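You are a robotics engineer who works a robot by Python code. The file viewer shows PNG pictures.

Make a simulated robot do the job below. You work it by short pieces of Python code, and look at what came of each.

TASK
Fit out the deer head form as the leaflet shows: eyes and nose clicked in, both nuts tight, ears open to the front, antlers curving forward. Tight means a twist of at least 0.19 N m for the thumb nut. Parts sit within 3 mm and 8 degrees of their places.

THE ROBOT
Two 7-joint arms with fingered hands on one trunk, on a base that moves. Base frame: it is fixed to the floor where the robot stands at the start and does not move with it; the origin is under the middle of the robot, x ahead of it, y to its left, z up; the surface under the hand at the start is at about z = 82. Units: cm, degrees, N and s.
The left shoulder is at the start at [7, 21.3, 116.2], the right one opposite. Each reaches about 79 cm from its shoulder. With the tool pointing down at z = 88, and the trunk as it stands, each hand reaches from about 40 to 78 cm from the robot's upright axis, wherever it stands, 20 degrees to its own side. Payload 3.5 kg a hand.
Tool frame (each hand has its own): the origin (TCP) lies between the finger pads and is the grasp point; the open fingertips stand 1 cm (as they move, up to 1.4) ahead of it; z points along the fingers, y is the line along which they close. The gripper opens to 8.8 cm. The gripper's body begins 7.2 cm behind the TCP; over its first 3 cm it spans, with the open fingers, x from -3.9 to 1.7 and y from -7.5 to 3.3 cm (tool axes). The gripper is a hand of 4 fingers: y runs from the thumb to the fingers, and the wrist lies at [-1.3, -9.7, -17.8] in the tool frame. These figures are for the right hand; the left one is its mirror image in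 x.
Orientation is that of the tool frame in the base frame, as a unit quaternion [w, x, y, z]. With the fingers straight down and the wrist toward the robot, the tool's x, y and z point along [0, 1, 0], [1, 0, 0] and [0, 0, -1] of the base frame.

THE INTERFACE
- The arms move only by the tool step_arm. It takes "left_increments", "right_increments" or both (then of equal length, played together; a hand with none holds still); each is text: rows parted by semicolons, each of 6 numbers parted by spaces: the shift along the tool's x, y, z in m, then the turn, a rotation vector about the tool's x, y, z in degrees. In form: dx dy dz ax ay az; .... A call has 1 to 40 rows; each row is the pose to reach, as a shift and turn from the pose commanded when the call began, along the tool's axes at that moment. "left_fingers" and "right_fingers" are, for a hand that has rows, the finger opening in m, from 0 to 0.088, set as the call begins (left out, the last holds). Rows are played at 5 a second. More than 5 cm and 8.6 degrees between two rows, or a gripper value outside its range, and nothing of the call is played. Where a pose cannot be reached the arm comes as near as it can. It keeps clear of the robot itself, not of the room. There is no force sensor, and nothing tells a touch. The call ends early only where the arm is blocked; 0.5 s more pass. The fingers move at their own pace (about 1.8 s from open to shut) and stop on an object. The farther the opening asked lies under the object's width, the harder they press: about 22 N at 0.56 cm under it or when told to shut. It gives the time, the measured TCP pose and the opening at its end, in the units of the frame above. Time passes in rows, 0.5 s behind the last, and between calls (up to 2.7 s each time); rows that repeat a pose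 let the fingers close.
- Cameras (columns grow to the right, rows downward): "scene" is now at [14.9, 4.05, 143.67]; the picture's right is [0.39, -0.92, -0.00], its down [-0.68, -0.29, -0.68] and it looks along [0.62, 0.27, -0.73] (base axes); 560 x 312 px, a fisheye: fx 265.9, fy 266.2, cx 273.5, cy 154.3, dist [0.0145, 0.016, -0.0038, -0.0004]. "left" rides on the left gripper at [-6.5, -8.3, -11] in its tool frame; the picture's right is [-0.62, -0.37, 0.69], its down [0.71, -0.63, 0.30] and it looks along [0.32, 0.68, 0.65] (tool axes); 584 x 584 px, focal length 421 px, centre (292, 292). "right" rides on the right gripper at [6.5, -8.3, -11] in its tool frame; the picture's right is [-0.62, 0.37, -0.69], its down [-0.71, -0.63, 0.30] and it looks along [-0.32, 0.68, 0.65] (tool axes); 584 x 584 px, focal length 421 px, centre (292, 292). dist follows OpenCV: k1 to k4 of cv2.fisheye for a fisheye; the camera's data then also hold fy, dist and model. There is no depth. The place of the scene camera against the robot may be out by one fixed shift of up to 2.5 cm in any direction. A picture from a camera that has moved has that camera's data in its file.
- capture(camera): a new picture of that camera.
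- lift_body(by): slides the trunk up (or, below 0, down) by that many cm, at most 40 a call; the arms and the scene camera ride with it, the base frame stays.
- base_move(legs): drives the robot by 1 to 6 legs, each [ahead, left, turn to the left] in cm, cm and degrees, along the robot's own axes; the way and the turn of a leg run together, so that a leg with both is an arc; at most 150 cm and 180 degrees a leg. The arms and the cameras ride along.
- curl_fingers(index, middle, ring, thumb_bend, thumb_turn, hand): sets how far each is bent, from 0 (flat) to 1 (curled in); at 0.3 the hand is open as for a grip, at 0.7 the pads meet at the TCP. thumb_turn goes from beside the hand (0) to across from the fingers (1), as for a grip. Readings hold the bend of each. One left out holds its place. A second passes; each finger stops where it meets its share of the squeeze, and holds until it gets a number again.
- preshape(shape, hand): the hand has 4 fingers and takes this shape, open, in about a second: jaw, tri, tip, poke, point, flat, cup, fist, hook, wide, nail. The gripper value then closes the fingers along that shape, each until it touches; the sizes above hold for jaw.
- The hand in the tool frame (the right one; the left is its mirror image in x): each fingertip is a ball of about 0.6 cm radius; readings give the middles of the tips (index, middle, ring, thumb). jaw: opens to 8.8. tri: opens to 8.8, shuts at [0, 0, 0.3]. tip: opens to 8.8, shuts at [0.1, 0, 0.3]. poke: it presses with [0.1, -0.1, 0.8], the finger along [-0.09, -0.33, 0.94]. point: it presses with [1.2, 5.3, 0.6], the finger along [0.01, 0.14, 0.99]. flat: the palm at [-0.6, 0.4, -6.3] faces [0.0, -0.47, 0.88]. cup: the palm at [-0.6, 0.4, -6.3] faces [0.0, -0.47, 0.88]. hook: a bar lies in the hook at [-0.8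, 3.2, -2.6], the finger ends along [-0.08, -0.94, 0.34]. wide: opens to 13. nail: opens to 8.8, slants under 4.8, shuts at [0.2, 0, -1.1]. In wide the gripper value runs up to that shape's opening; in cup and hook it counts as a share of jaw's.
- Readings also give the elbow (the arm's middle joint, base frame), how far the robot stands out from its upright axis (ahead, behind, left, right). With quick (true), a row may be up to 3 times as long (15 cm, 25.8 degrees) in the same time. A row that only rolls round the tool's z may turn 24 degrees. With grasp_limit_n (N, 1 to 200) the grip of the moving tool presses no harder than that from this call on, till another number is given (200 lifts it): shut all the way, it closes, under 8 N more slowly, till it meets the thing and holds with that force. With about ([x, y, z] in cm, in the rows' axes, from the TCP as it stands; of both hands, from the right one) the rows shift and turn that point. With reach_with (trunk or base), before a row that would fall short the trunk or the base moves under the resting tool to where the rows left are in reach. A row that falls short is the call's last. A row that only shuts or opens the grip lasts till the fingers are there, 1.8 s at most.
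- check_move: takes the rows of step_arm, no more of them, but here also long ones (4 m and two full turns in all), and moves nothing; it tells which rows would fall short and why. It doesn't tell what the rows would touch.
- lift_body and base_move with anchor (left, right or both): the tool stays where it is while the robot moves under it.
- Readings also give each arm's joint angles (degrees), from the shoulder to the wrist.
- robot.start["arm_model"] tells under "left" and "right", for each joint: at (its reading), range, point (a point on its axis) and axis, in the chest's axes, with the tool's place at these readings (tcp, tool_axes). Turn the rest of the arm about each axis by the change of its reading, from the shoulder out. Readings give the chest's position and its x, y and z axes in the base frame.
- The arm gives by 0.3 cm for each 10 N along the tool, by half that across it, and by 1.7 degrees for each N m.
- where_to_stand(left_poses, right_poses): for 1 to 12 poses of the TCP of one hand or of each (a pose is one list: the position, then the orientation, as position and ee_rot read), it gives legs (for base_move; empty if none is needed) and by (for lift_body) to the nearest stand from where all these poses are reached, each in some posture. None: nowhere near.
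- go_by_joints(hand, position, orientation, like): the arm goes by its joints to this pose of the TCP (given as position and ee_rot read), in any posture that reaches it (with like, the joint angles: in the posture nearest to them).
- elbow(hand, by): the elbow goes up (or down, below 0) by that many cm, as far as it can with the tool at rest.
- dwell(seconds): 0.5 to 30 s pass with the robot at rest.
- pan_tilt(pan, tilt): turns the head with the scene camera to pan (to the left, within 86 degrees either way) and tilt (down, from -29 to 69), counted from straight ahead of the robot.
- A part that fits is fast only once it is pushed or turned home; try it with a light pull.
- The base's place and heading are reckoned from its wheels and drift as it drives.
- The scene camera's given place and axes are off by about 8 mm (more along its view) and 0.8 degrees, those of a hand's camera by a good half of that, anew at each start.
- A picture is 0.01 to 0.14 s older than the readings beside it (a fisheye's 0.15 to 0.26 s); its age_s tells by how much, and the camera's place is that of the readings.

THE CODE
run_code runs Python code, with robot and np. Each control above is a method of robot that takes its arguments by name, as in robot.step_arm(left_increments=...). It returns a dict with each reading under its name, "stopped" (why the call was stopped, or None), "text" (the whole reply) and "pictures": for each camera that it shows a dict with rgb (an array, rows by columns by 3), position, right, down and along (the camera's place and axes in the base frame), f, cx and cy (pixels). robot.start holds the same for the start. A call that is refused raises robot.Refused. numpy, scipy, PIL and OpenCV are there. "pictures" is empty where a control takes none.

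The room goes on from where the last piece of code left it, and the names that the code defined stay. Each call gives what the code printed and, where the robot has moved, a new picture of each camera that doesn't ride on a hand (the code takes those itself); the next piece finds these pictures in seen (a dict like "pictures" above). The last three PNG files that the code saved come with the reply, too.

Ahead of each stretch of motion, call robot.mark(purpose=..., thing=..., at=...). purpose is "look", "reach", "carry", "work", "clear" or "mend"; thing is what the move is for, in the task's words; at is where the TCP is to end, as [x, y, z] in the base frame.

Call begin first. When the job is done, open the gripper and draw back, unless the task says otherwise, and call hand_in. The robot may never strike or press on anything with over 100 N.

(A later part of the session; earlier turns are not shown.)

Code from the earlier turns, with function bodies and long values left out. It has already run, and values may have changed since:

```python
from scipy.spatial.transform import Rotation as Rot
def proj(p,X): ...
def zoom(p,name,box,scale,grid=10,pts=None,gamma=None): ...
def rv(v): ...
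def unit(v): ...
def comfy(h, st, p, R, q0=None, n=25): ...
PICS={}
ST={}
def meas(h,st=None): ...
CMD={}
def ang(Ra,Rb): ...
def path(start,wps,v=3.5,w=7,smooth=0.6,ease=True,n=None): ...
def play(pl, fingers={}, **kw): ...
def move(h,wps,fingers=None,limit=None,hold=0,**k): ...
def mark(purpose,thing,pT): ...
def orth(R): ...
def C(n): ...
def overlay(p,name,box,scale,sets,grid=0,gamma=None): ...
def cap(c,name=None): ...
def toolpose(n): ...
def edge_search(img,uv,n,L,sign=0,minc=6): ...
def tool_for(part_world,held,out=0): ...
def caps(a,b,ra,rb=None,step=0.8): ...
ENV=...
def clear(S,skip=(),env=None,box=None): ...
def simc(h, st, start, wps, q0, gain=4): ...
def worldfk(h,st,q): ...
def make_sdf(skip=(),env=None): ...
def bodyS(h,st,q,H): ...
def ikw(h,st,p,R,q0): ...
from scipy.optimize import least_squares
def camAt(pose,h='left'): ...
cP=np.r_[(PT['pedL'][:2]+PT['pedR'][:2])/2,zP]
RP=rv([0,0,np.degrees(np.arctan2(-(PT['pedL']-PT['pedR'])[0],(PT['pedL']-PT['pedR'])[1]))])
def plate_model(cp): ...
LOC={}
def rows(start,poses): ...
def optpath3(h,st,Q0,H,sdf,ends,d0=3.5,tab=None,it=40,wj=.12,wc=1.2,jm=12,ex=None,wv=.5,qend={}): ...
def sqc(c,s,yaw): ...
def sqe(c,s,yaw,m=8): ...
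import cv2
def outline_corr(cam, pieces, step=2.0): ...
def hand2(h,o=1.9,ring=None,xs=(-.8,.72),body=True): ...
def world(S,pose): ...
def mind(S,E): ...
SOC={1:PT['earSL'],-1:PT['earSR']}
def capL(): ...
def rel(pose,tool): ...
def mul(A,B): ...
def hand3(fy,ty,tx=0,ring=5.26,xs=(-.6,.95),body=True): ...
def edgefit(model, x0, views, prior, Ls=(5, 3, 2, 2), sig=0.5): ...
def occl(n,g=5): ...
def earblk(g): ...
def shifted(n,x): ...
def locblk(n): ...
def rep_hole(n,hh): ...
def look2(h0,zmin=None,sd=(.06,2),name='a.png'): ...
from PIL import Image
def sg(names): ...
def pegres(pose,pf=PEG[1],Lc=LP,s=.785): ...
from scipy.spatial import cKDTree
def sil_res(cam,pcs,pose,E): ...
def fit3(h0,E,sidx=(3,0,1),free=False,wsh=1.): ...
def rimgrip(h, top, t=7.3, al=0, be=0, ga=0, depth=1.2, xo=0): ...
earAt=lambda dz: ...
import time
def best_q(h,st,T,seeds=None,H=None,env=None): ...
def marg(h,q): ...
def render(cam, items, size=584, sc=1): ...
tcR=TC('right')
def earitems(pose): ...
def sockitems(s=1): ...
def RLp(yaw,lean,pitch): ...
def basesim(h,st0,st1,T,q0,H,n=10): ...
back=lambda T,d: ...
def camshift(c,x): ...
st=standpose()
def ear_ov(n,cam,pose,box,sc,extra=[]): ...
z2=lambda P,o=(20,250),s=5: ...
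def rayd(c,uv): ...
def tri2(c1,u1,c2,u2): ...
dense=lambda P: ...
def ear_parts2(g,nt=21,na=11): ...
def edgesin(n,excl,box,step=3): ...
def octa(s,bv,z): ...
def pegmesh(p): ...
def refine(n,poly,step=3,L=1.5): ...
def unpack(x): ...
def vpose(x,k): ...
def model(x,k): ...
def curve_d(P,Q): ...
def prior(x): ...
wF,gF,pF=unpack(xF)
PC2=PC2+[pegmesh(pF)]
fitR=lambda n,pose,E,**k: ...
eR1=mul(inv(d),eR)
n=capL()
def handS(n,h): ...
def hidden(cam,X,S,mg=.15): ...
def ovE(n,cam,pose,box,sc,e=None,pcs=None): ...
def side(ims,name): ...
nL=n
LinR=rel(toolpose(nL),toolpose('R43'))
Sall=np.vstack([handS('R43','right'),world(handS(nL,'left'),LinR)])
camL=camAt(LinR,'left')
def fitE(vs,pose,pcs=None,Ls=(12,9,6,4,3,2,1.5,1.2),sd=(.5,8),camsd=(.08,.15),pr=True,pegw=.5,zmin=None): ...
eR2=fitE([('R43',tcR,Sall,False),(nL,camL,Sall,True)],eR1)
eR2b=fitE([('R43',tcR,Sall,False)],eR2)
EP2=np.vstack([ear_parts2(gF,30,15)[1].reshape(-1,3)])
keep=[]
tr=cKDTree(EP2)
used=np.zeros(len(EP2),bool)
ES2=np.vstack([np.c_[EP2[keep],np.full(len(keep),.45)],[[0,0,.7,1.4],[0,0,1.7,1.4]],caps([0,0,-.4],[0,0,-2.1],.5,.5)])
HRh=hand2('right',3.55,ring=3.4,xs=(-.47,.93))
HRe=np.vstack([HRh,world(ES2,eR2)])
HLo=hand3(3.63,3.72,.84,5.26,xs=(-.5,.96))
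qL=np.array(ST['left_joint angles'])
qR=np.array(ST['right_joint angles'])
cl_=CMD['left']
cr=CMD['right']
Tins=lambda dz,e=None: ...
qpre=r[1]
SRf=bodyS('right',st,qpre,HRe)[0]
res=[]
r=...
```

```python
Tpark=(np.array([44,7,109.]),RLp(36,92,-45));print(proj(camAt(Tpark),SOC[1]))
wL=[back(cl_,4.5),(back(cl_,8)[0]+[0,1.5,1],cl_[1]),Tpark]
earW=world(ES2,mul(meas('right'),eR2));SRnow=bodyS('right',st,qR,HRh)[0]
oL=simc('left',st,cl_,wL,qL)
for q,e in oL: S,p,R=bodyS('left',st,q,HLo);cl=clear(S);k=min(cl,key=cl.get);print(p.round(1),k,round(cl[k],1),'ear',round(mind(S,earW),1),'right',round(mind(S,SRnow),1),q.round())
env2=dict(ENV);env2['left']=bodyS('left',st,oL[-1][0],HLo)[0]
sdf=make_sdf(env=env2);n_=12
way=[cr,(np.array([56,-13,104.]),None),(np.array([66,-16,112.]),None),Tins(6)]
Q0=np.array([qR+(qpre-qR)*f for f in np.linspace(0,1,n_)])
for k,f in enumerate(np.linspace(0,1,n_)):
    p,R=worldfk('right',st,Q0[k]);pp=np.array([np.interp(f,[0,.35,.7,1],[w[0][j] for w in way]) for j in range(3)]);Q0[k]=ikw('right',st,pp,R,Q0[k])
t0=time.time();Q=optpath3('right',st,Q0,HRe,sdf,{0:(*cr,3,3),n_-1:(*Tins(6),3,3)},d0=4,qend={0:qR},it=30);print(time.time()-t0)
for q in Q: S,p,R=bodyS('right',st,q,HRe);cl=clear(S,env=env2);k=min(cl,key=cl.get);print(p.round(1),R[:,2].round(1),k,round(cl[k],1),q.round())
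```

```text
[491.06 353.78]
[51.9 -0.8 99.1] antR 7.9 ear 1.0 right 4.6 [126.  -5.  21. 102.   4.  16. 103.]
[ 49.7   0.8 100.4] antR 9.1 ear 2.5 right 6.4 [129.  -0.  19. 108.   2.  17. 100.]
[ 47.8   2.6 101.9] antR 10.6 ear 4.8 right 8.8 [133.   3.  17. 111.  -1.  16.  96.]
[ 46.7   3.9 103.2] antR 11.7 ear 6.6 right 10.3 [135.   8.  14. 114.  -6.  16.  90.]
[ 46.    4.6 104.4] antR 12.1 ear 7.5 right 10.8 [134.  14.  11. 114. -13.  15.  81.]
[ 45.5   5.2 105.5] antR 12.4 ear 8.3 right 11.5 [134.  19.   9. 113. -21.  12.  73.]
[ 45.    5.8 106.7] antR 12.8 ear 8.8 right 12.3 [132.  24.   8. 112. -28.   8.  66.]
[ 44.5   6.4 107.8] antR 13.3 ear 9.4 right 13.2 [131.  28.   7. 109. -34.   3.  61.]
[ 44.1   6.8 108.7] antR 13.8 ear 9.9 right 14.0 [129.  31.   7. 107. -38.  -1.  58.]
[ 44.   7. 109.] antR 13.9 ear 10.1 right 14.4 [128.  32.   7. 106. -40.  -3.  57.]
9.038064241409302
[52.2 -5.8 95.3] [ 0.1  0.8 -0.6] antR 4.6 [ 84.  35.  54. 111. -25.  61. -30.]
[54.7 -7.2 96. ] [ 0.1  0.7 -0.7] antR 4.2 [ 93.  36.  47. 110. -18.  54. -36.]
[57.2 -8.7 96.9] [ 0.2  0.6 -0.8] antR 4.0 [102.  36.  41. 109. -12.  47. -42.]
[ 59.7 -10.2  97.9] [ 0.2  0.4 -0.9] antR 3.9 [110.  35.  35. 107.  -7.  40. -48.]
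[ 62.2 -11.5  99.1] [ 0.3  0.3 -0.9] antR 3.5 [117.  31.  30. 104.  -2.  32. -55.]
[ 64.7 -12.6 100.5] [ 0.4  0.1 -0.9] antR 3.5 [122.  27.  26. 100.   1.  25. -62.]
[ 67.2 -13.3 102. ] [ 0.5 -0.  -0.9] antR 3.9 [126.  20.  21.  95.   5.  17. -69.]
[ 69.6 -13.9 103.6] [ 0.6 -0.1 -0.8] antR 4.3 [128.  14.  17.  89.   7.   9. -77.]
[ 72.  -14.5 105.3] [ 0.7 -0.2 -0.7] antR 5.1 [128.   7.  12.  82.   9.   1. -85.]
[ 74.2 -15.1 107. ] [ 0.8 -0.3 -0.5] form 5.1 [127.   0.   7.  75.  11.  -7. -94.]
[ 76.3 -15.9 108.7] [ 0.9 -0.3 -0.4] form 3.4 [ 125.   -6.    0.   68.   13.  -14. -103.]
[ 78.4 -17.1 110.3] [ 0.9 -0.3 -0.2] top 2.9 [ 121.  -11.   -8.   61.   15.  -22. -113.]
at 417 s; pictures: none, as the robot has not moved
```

```python
n_=13;Tend=Tins(6.5);qpre=comfy('right',st,*Tend,q0=qpre,n=6)[1]
Q0=np.array([qR+(qpre-qR)*f for f in np.linspace(0,1,n_)])
for k,f in enumerate(np.linspace(0,1,n_)):
    p,R=worldfk('right',st,Q0[k]);pp=np.array([np.interp(f,[0,.35,.7,1],[w[j] for w in (cr[0],[55,-12,104.],[66,-15,113.],Tend[0])]) for j in range(3)]);Q0[k]=ikw('right',st,pp,R,Q0[k])
Q=optpath3('right',st,Q0,HRe,sdf,{0:(*cr,10,10),n_-1:(*Tend,10,10)},d0=4.8,qend={0:qR,n_-1:qpre},it=45)
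for q in Q: S,p,R=bodyS('right',st,q,HRe);cl=clear(S,env=env2);k=min(cl,key=cl.get);print(p.round(1),R[:,2].round(1),k,round(cl[k],1),q.round())
wR=[worldfk('right',st,q) for q in Q[1:-1]]+[Tend];pr=path(cr,wR,v=3.2,w=7);print(len(pr),ang(worldfk('right',st,Q[-1])[1],Tend[1]))
print(robot.check_move(right_increments=rows(cr,pr))['text'])
print(robot.check_move(left_increments=rows(cl_,path(cl_,wL,v=2.5,w=6)))['text'])
```

```text
[52.2 -5.7 95.4] [ 0.1  0.8 -0.6] antR 4.5 [ 84.  35.  55. 111. -23.  61. -29.]
[54.2 -7.1 96.1] [ 0.1  0.7 -0.7] antR 4.4 [ 91.  37.  51. 111. -16.  54. -36.]
[56.2 -8.7 97. ] [ 0.1  0.6 -0.8] antR 4.5 [ 99.  39.  47. 111.  -9.  48. -43.]
[ 58.3 -10.1  98. ] [ 0.2  0.4 -0.9] antR 4.6 [106.  39.  44. 110.  -2.  42. -51.]
[ 60.4 -11.5  99.2] [ 0.3  0.3 -0.9] antR 4.4 [112.  38.  40. 108.   4.  35. -58.]
[ 62.6 -12.6 100.6] [ 0.4  0.2 -0.9] antR 4.3 [118.  36.  38. 105.   9.  28. -66.]
[ 64.9 -13.3 102.1] [ 0.5  0.  -0.9] antR 4.4 [122.  32.  36. 100.  14.  22. -74.]
[ 67.3 -13.7 103.6] [ 0.6 -0.1 -0.8] antR 4.5 [124.  27.  34.  95.  18.  15. -83.]
[ 69.7 -13.9 105.2] [ 0.7 -0.2 -0.7] antR 4.5 [125.  21.  32.  88.  22.   9. -92.]
[ 72.  -14.  106.8] [ 0.8 -0.2 -0.6] antR 5.0 [ 125.   15.   29.   81.   25.    2. -101.]
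[ 74.2 -14.4 108.3] [ 0.8 -0.3 -0.5] form 5.9 [ 124.    9.   26.   73.   29.   -4. -112.]
[ 76.3 -15.4 109.7] [ 0.9 -0.3 -0.4] top 4.0 [ 123.    4.   21.   65.   33.  -10. -123.]
[ 78.3 -17.4 110.8] [ 0.9 -0.3 -0.2] top 2.8 [ 119.   -1.   16.   57.   37.  -16. -135.]
28 0.10161338737048896
every row is in reach
right fingertips at the last pose, as now bent (base frame): [[79.8, 12.2, 107.1], [79.9, 13.5, 107.6], [79.8, 14.6, 108.6], [81.2, 9.4, 113.5]]
every row is in reach
left fingertips at the last pose, as now bent (base frame): [[41.1, 24.6, 106.6], [40.6, 23.5, 105.7], [40.4, 24.0, 103.5], [37.6, 19.5, 110.9]]
at 417 s; pictures: scene
```

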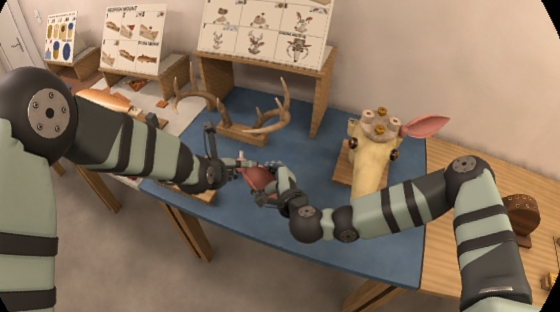

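```python
pl=path(cl_,wL,v=2.5,w=6);pr=[cr]*4+path(cr,wR,v=3.2,w=7);pl=pl+[pl[-1]]*(len(pr)-len(pl));print(len(pl),len(pr))
mark('carry','ear',Tend[0])
r=play({'left':pl,'right':pr});cap('right','R44');nL=capL();print(nL,ST['right_opening'],ST['right_fingertips'])
side([zoom(PICS[nL],None,(0,0,584,584),1.6,0,gamma=.9),zoom(PICS['R44'],None,(0,0,584,584),1.6,0,gamma=.9)],'a.png')
```

```text
32 32
left at [ 43.97   7.15 109.14] err [-0.03  0.15  0.14] rot err [ 0.14 -0.12 -0.24] open 5.92 q [128.4, 31.0, 5.2, 106.6, -41.7, -2.0, 56.8]
right at [ 78.28 -17.71 110.62] err [-0.14  0.08  0.08] rot err [-0.04  0.13 -0.2 ] open 6.03 q [121.3, -2.5, 10.4, 60.8, 32.2, -15.7, -129.7]
L135 6.03 [[0.57, 3.54, 0.39], [-0.93, 3.72, 0.26], [-2.32, 3.4, 0.06], [-0.09, -3.49, 0.26]]
at 425 s; pictures: scene, a.png
```

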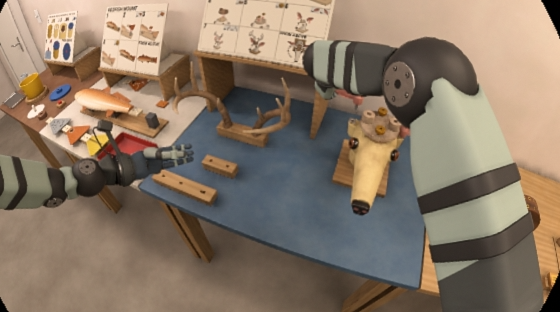

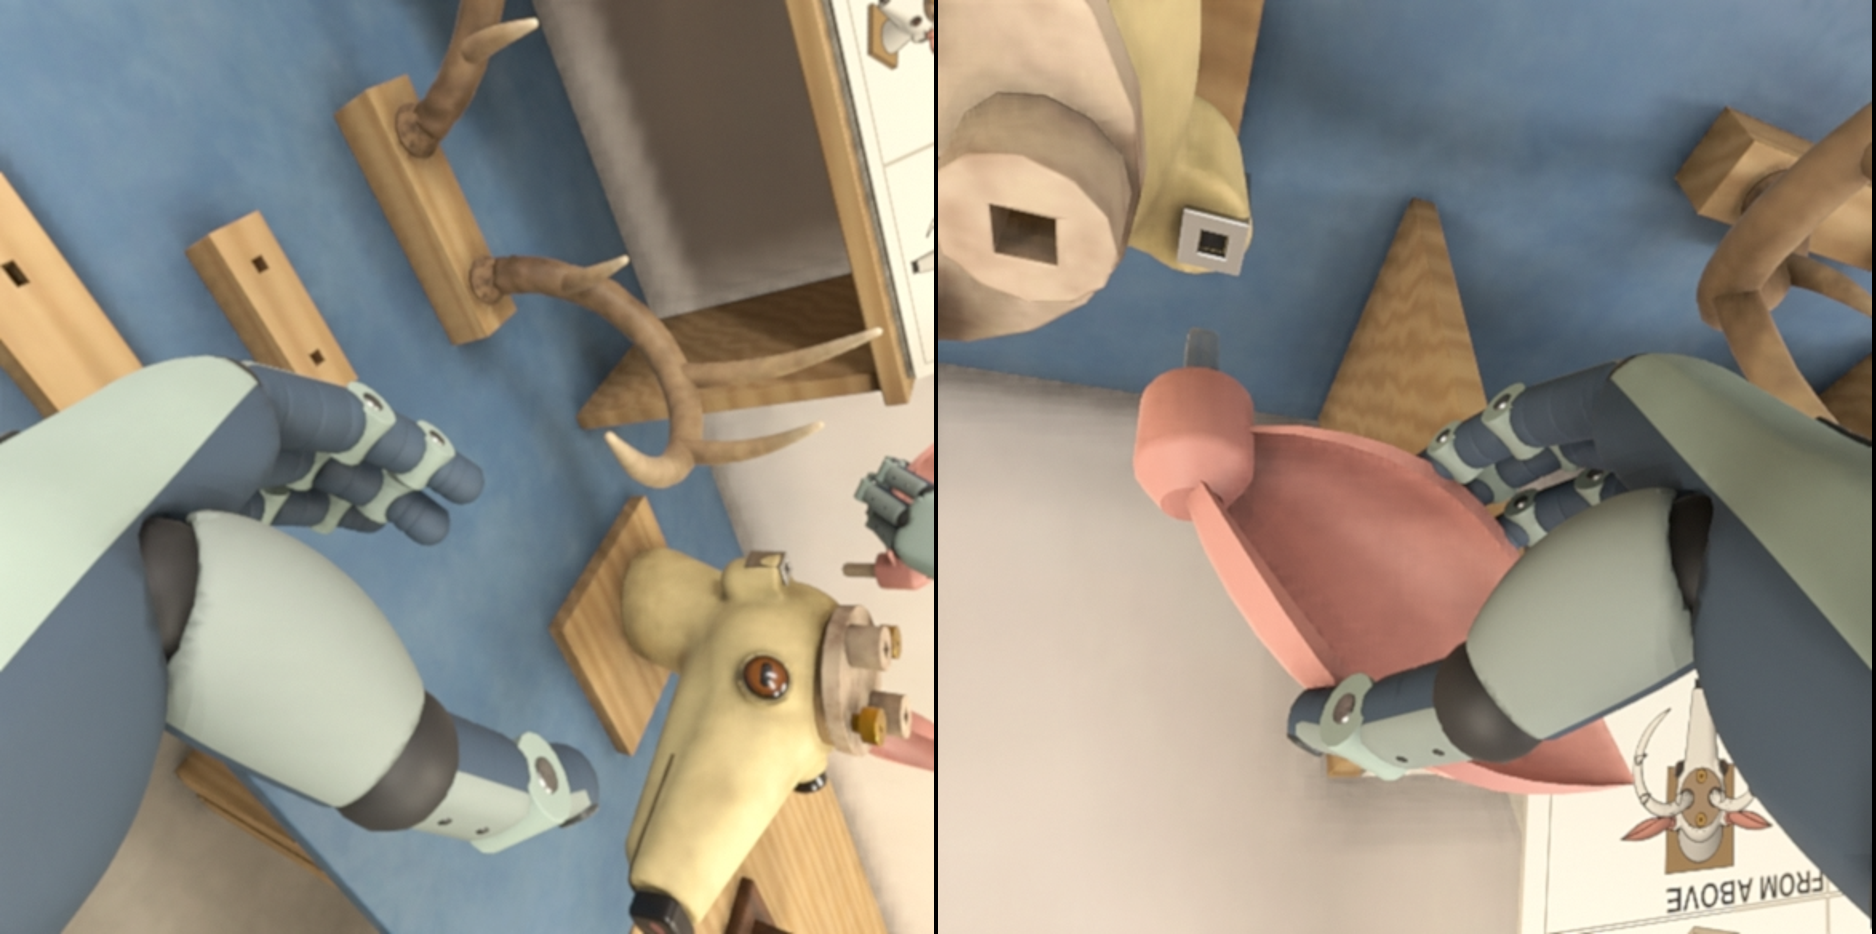

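```python
eR3=fitE([('R44',tcR,handS('R44','right'),False)],eR2,Ls=(4,2.5,2,1.5,1.2));print('peg tip',eR3[0]-2.4*eR3[1][:,2],ang(eR3[1],eR2[1]))
def formedges(cp,side=1):
    P,T,K=plate_model(RP.T@(cp-cP));P=list(P@RP.T+cP);T=list(T@RP.T);K=list(K)
    for s_,inner in ((1.88,0),(.83,1)):
        q=sqc(SOC[side],s_,1.1)
        for k in range(4):
            A,B=q[k],q[(k+1)%4];out=unit((A+B)/2-SOC[side]);far=out@(cp-A)<0
            if far!=bool(inner): P+=[A+(B-A)*f for f in np.linspace(.12,.88,7)];T+=[unit(B-A)]*7;K+=[5]*7
    return np.array(P),np.array(T),np.array(K)
def earmask(cam,pose,grow=2):
    m=np.zeros((584,584),'uint8')
    for Q in PC2:
        W=Q@pose[1].T+pose[0]
        if ((W-cam['position'])@cam['along']).min()>1: cv2.fillConvexPoly(m,cv2.convexHull(np.clip(proj(cam,W),-2000,2000).round().astype('int32')),1)
    return cv2.dilate(m,np.ones((2*grow+1,2*grow+1)))>0
def locF(n,mask,Ls=(7,5,3,2,1.5),pr=True,S=None,rs=.15):
    h=PICS[n]['cam'];a=PICS[n]['rgb'].astype(float);t0,R0=toolpose(n);pose=lambda x:(t0+x[:3],rv(x[3:6])@R0)
    P,T,K=formedges(camAt(pose(np.zeros(6)),h)['position']);x=np.zeros(6)
    for L in Ls:
        c=camAt(pose(x),h);uv=proj(c,P);t=proj(c,P+.01*T)-uv;nn=np.c_[t[:,1],-t[:,0]];nn/=np.linalg.norm(nn,axis=1)[:,None]
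        e,ok=edge_search(a,uv,nn,L,0,2.5);ok&=(uv.min(1)>4)&(uv.max(1)<579);iv=np.clip(uv.astype(int),0,583);ok&=~mask[iv[:,1],iv[:,0]]
        if L>2.5: ok&=K!=5
        wt=np.array([.7,1.5,1.5,.8,.5,.4])[K];cs=max(L*.7,1.5)
        raw=lambda x:(((proj(camAt(pose(x),h),P)-e)*nn).sum(1)/wt)[ok]
        s=least_squares(lambda x:np.r_[np.sign(raw(x))*cs*np.sqrt(np.log1p((raw(x)/cs)**2)),x[:3]/.25,x[3:]/rs],x,x_scale=[.1]*3+[.2]*3);x=s.x
    r=raw(x)*wt[ok]
    if pr: print(n,np.bincount(K[ok],minlength=6),'med',[round(float(np.median(np.abs(r[K[ok]==k]))),2) if (K[ok]==k).any() else None for k in range(6)],'shift',x.round(2),'sd',np.sqrt(np.diag(np.linalg.pinv(s.jac.T@s.jac)))[:3].round(2))
    locF.uv=proj(camAt(pose(x),h),P[ok]);locF.e=e[ok];LOC[n]=pose(x);return LOC[n]
tp=locF('R44',earmask(tcR,eR3));eW=mul(tp,eR3);print('peg tip - socket',RP.T@(eW[0]-2.4*eW[1][:,2]-SOC[1]),'tilt',np.degrees(Rot.from_matrix(RP.T@eW[1]).as_rotvec()))
A=overlay(PICS['R44'],None,(0,0,230,340),3.6,[locF.uv,locF.e,fitE.e[0],outline_corr(tcR,[Q@eR3[1].T+eR3[0] for Q in PC2],4)[3]],gamma=.9)
cL=C(nL);B=overlay(PICS[nL],None,(450,310,584,490),6.8,[proj(cL,formedges(cL['position'])[0]),outline_corr(cL,[Q@eW[1].T+eW[0] for Q in PC2],2)[3]],gamma=.9)
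side([A,B],'a.png')
```

```text
[245] med 0.15 d [-0.01 -0.1   0.03  0.05 -0.13 -1.13] sd [0.   0.01 0.01 0.1  0.08 0.07] cam 
peg tip [6.88 3.56 3.17] 1.1421358006866673
R44 [12  8  7 10 20 28] med [0.34, 0.34, 0.37, 0.27, 0.02, 0.2] shift [ 0.13  0.02 -0.11 -0.07 -0.2  -0.09] sd [0.03 0.01 0.03]
peg tip - socket [ 0.02 -0.08  4.11] tilt [-1.21  0.2   0.08]
at 425 s; pictures: a.png
```

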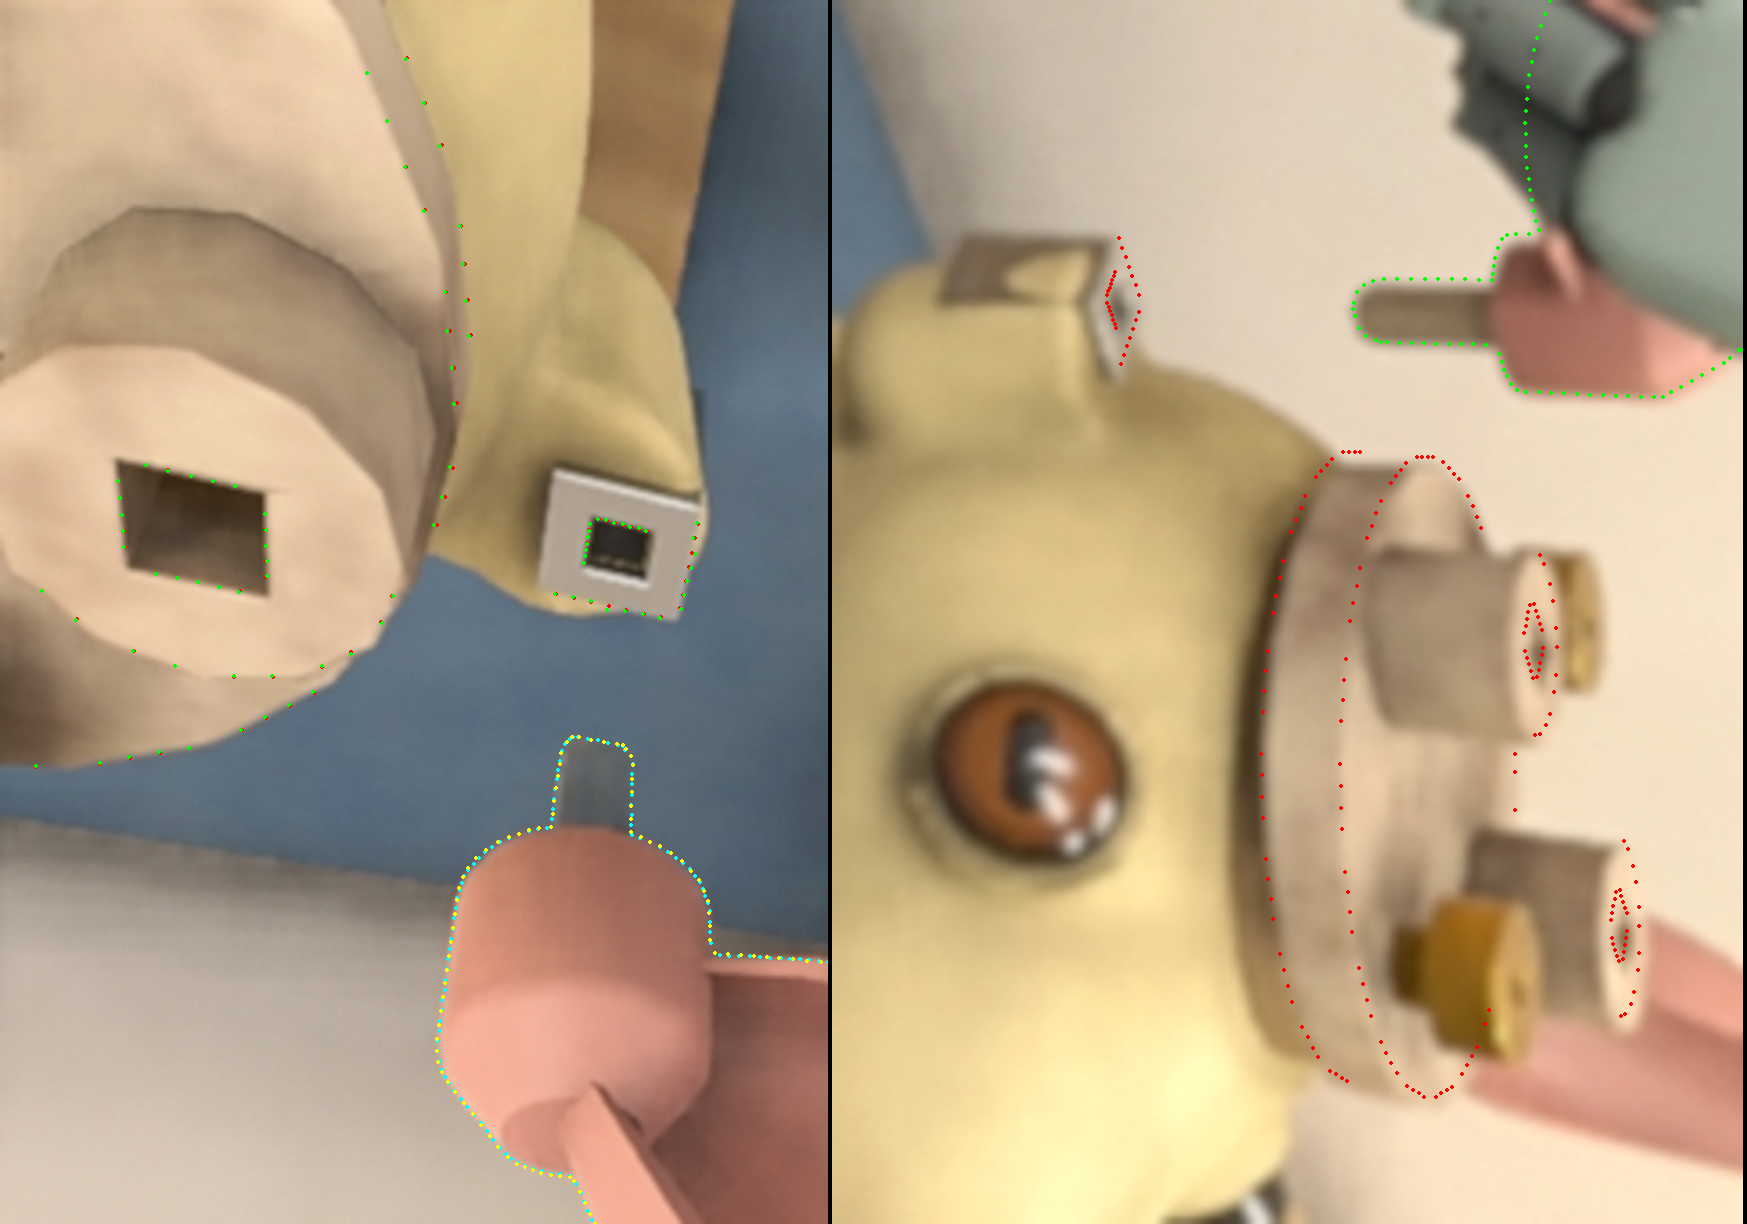

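```python
def corrH(h,n,target):
    t,R=LOC[n];c,Rc=CMD[h];return target[0]+(c-t),Rc@R.T@target[1]
RN=[44];EH={'R44':eR3}
def aimR(tip,dxy=(0,0),n=None):
    n=n or 'R%d'%RN[0];return corrH('right',n,tool_for((SOC[1]+RP@[*dxy,0],RP),EH[n],out=tip+2.4))
def lookR(left=True,pr=True):
    prev=EH['R%d'%RN[0]];RN[0]+=1;n='R%d'%RN[0];cap('right',n)
    tp0=toolpose(n);dz=mul(tp0,prev)[0][2]-SOC[1][2]
    e=fitE([(n,tcR,handS(n,'right'),False)],prev,Ls=(4,2.5,2,1.5,1.2),zmin=None if dz>3.1 else -max(dz-1.2,0.01),pr=pr);EH[n]=e
    tp=locF(n,earmask(tcR,e),pr=pr);eW=mul(tp,e)
    print(n,'tip',(RP.T@(eW[0]-2.4*eW[1][:,2]-SOC[1])).round(3),'base',(RP.T@(eW[0]-SOC[1])).round(3),'tilt',np.degrees(Rot.from_matrix(RP.T@eW[1]).as_rotvec()).round(2),'in hand moved',(e[0]-prev[0]).round(2),'cmd-loc',(CMD['right'][0]-tp[0]).round(2))
    uv=proj(camAt(tp,'right'),SOC[1]);box=(uv[0]-45,uv[1]-40,uv[0]+45,uv[1]+70);cam=camAt(tp,'right')
    ims=[overlay(PICS[n],None,box,8,[proj(cam,sqe(SOC[1],.83,1.1)[0]) if False else proj(cam,np.vstack([sqc(SOC[1],.83,1.1),sqc(SOC[1],1.88,1.1)])),proj(tcR,pegmesh(pF)@e[1].T+e[0])],gamma=.8)]
    if left:
        m=capL();em=earmask(C(m),eW,3);tl=locF(m,em,pr=pr,Ls=(3,2.5,2,1.5));cl=camAt(tl);uv=proj(cl,SOC[1]);box=(uv[0]-25,uv[1]-27,uv[0]+55,uv[1]+28)
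        ims.append(overlay(PICS[m],None,box,13,[proj(cl,np.vstack([sqc(SOC[1],.83,1.1),sqc(SOC[1],1.88,1.1)])),outline_corr(cl,[Q@eW[1].T+eW[0] for Q in PC2],1.5)[3]],gamma=.8));lookR.m=m
    side(ims,'a.png');lookR.eW=eW;return eW
tg=aimR(.9);mark('carry','ear',Tins(.05)[0])
move('right',[tg],v=1.2);eW=lookR()
```

```text
right at [ 78.25 -17.92 107.44] err [-0.13 -0.06  0.01] rot err [-0.16  0.27  0.03] open 6.04 q [118.8, -1.8, 10.5, 62.5, 30.8, -11.6, -127.6]
[245] med 0.18 d [ 0.05  0.12  0.04 -0.73 -0.01  1.35] sd [0.   0.01 0.01 0.11 0.08 0.06] cam 
R45 [ 6 11 10  8 20 23] med [0.57, 0.41, 0.51, 0.25, 0.16, 0.03] shift [ 0.13 -0.   -0.1  -0.03 -0.21 -0.17] sd [0.02 0.01 0.02]
R45 tip [-0.05 -0.04  0.73] base [-0.04 -0.1   3.13] tilt [1.42 0.27 0.1 ] in hand moved [0.03 0.2  0.03] cmd-loc [0.03 0.08 0.1 ]
L136 [21 40 40 24 40 22] med [0.15, 0.45, 0.2, 0.17, 0.18, 0.17] shift [ 0.24  0.   -0.12  0.09 -0.11  0.  ] sd [0.11 0.11 0.09]
at 426 s; pictures: scene, a.png
```

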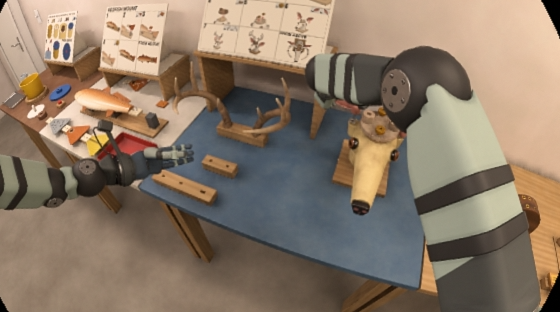

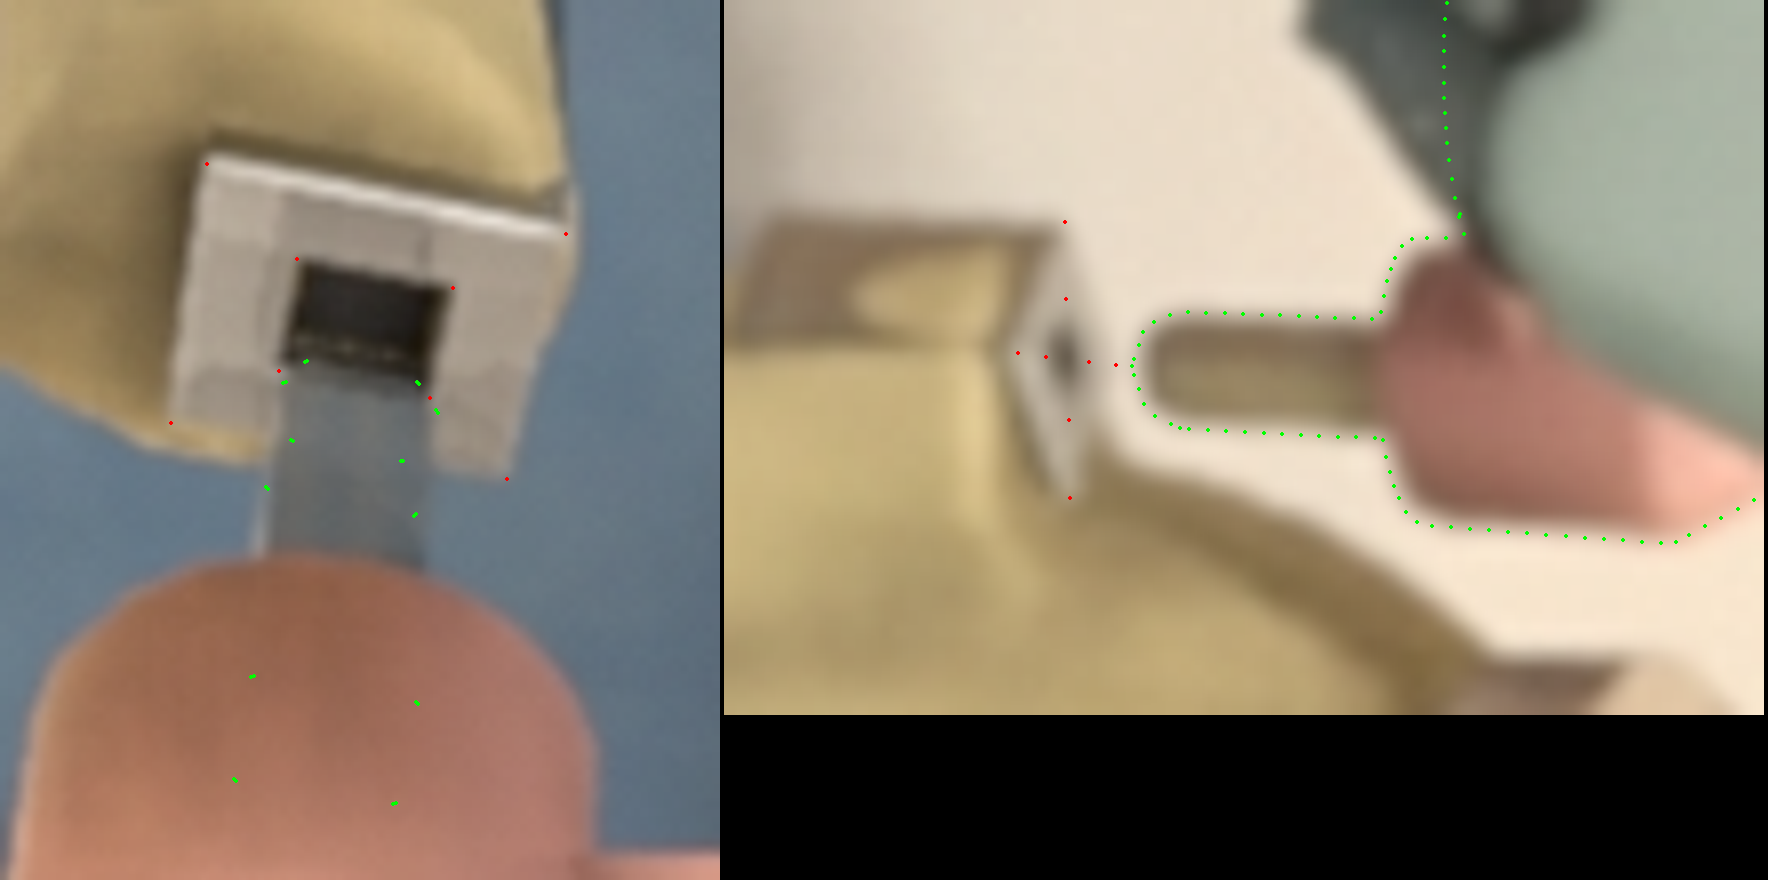

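```python
print(ST['right_fingertips'],ST['right_opening'])
tg=aimR(.2);move('right',[tg],v=.5,w=1.2);eW=lookR();print(ST['right_fingertips'])
```

```text
[[0.57, 3.54, 0.39], [-0.93, 3.72, 0.26], [-2.32, 3.4, 0.06], [0.12, -3.45, 0.32]] 6.04
right at [ 78.27 -17.56 106.75] err [-0.13  0.09 -0.03] rot err [-0.2   0.19 -0.06] open 6.08 q [117.1, -3.1, 9.8, 60.8, 31.5, -11.9, -127.7]
[222] med 0.18 d [-0.02 -0.08 -0.06 -0.09  0.34 -0.89] sd [0.   0.01 0.01 0.14 0.11 0.1 ] cam 
R46 [ 6 12 11  7 14 30] med [0.57, 0.15, 0.26, 0.22, 0.02, 0.12] shift [ 0.11 -0.01 -0.02  0.1  -0.14 -0.13] sd [0.03 0.01 0.02]
R46 tip [-0.08  0.08  0.34] base [-0.06  0.1   2.73] tilt [-0.63  0.54 -0.01] in hand moved [-0.   -0.11 -0.08] cmd-loc [ 0.02 -0.04  0.07]
L137 [21 40 40 24 40  5] med [0.1, 0.27, 0.03, 0.19, 0.24, 0.22] shift [ 0.16 -0.01 -0.06  0.01 -0.04  0.02] sd [0.12 0.12 0.09]
[[0.57, 3.54, 0.39], [-0.93, 3.72, 0.26], [-2.32, 3.4, 0.06], [-0.05, -3.52, 0.33]]
at 427 s; pictures: scene, a.png
```

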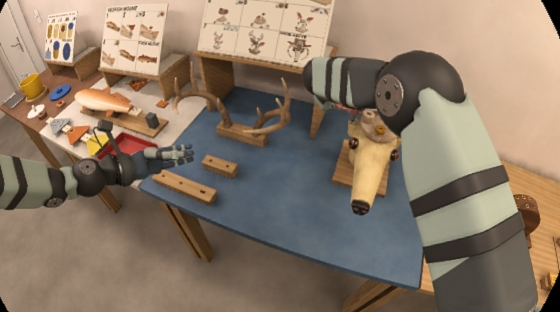

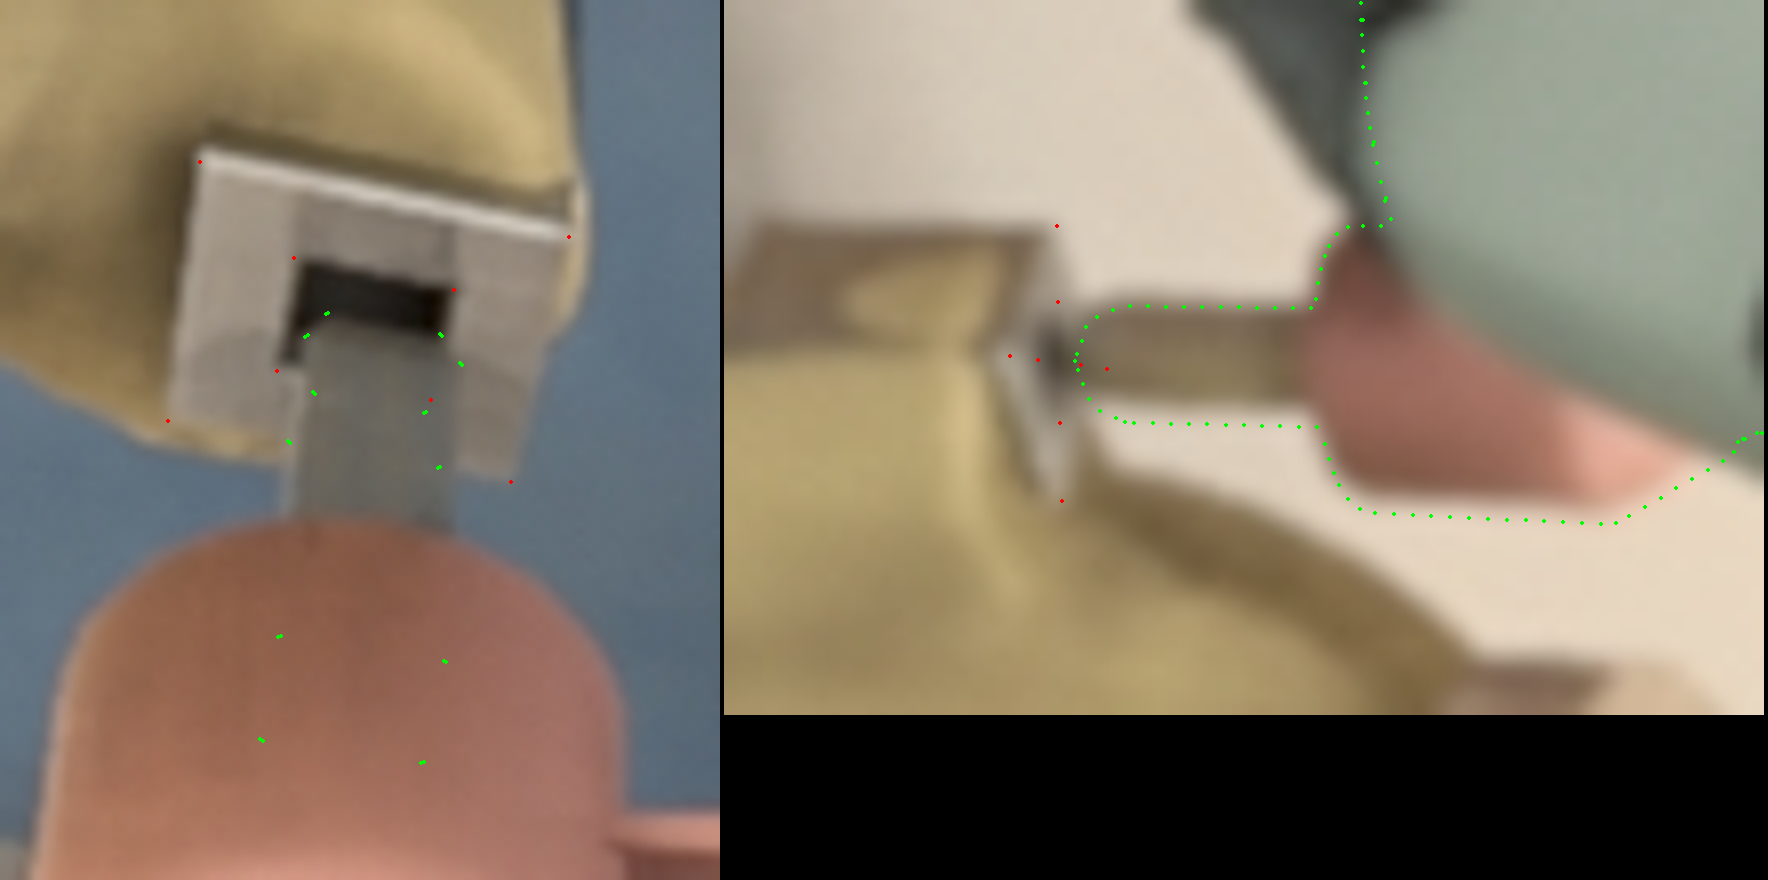

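```python
def avgpose(Ps): return np.mean([p[0] for p in Ps],0),orth(np.sum([p[1] for p in Ps],0))
eM=avgpose([EH['R44'],EH['R45'],EH['R45'],EH['R46']]);w=mul(LOC['R46'],eM);print('mean tip',RP.T@(w[0]-2.4*w[1][:,2]-SOC[1]))
aimM=lambda tip,n,dxy=(0,0):corrH('right',n,tool_for((SOC[1]+RP@[*dxy,0],RP),eM,out=tip+2.4))
ps=[aimM(z,'R46') for z in (.2,.05,-.15,-.35,-.6)]
mark('work','ear',Tins(0)[0])
r=play({'right':ps});eW=lookR();print(ST['right_fingertips'])
```

```text
mean tip [-0.01  0.09  0.3 ]
right at [ 78.26 -17.47 106.12] err [-0.15  0.32  0.2 ] rot err [-0.17 -0.28  0.1 ] open 6.2 q [116.4, -2.9, 9.7, 61.2, 31.0, -10.3, -127.0]
[218] med 0.15 d [-0.14 -0.25  0.08  0.64  0.06 -3.06] sd [0.   0.01 0.02 0.15 0.11 0.09] cam 
R47 [ 4 11 12  7 11 23] med [0.56, 0.16, 0.35, 0.19, 0.08, 0.16] shift [ 0.09 -0.06 -0.01  0.03 -0.11 -0.14] sd [0.03 0.01 0.02]
R47 tip [-0.01 -0.12  0.06] base [0.02 0.02 2.46] tilt [-3.26  0.6   0.38] in hand moved [-0.11 -0.39  0.09] cmd-loc [ 0.13 -0.21 -0.17]
L138 [21 40 40 24 40  3] med [0.14, 0.35, 0.13, 0.17, 0.2, 0.32] shift [ 0.07  0.   -0.12 -0.04 -0.03  0.02] sd [0.12 0.13 0.1 ]
[[0.51, 3.42, 0.35], [-0.85, 3.64, 0.33], [-2.32, 3.4, 0.06], [-0.34, -3.64, 0.24]]
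at 428 s; pictures: scene, a.png
```

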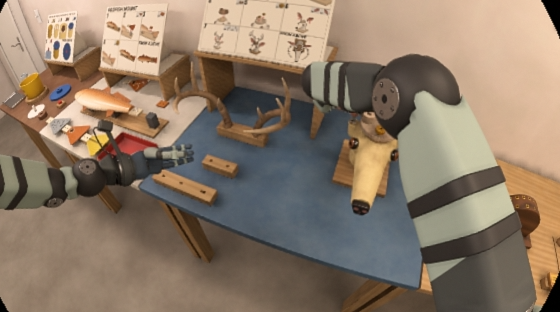

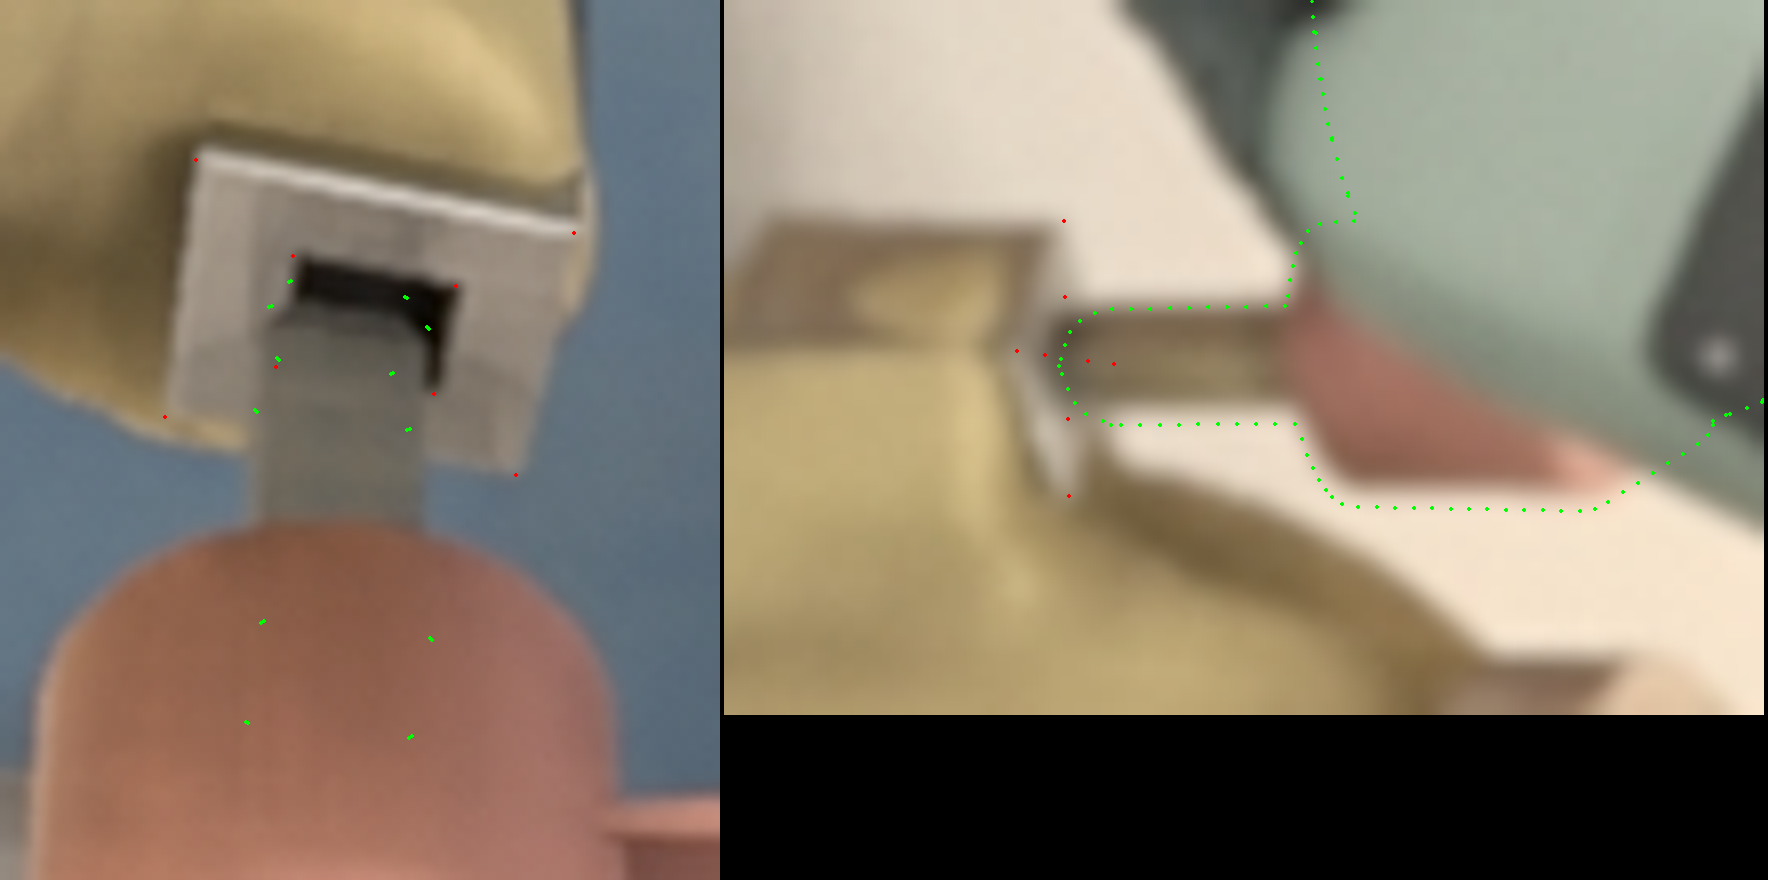

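```python
LOC['free']=LOC['R46'];off_t=CMD['right'][0]-aimM(-.6,'R47')[0]
base6=ps[-1]
def at(tip,da=0,db=0): return (base6[0]+RP@[da,db,tip+.6],base6[1])
mark('mend','ear',at(.15)[0])
r=play({'right':[at(-.2,0,0),at(.15,-.02,.08)]});eW=lookR();print(ST['right_fingertips'])
```

```text
right at [ 78.34 -17.71 106.63] err [-0.05 -0.01 -0.04] rot err [-0.19 -0.    0.06] open 6.08 q [117.2, -2.9, 9.7, 61.4, 31.0, -11.1, -127.1]
[224] med 0.17 d [ 0.11  0.14 -0.14 -0.55  0.38  2.35] sd [0.   0.01 0.01 0.13 0.11 0.09] cam 
R48 [ 3 12 11  7 14 17] med [0.54, 0.24, 0.57, 0.24, 0.01, 0.13] shift [ 0.12 -0.02 -0.04  0.01 -0.15 -0.2 ] sd [0.03 0.01 0.02]
R48 tip [-0.12 -0.09  0.27] base [-0.09 -0.05  2.67] tilt [-0.91  0.68 -0.36] in hand moved [ 0.1   0.25 -0.17] cmd-loc [-0.01  0.05  0.14]
L139 [21 40 40 24 40  4] med [0.06, 0.48, 0.24, 0.19, 0.24, 0.26] shift [ 0.08 -0.01 -0.01  0.03 -0.03 -0.01] sd [0.12 0.12 0.09]
[[0.48, 3.49, 0.4], [-0.85, 3.64, 0.33], [-2.32, 3.28, 0.03], [0.05, -3.6, 0.25]]
at 429 s; pictures: scene, a.png
```

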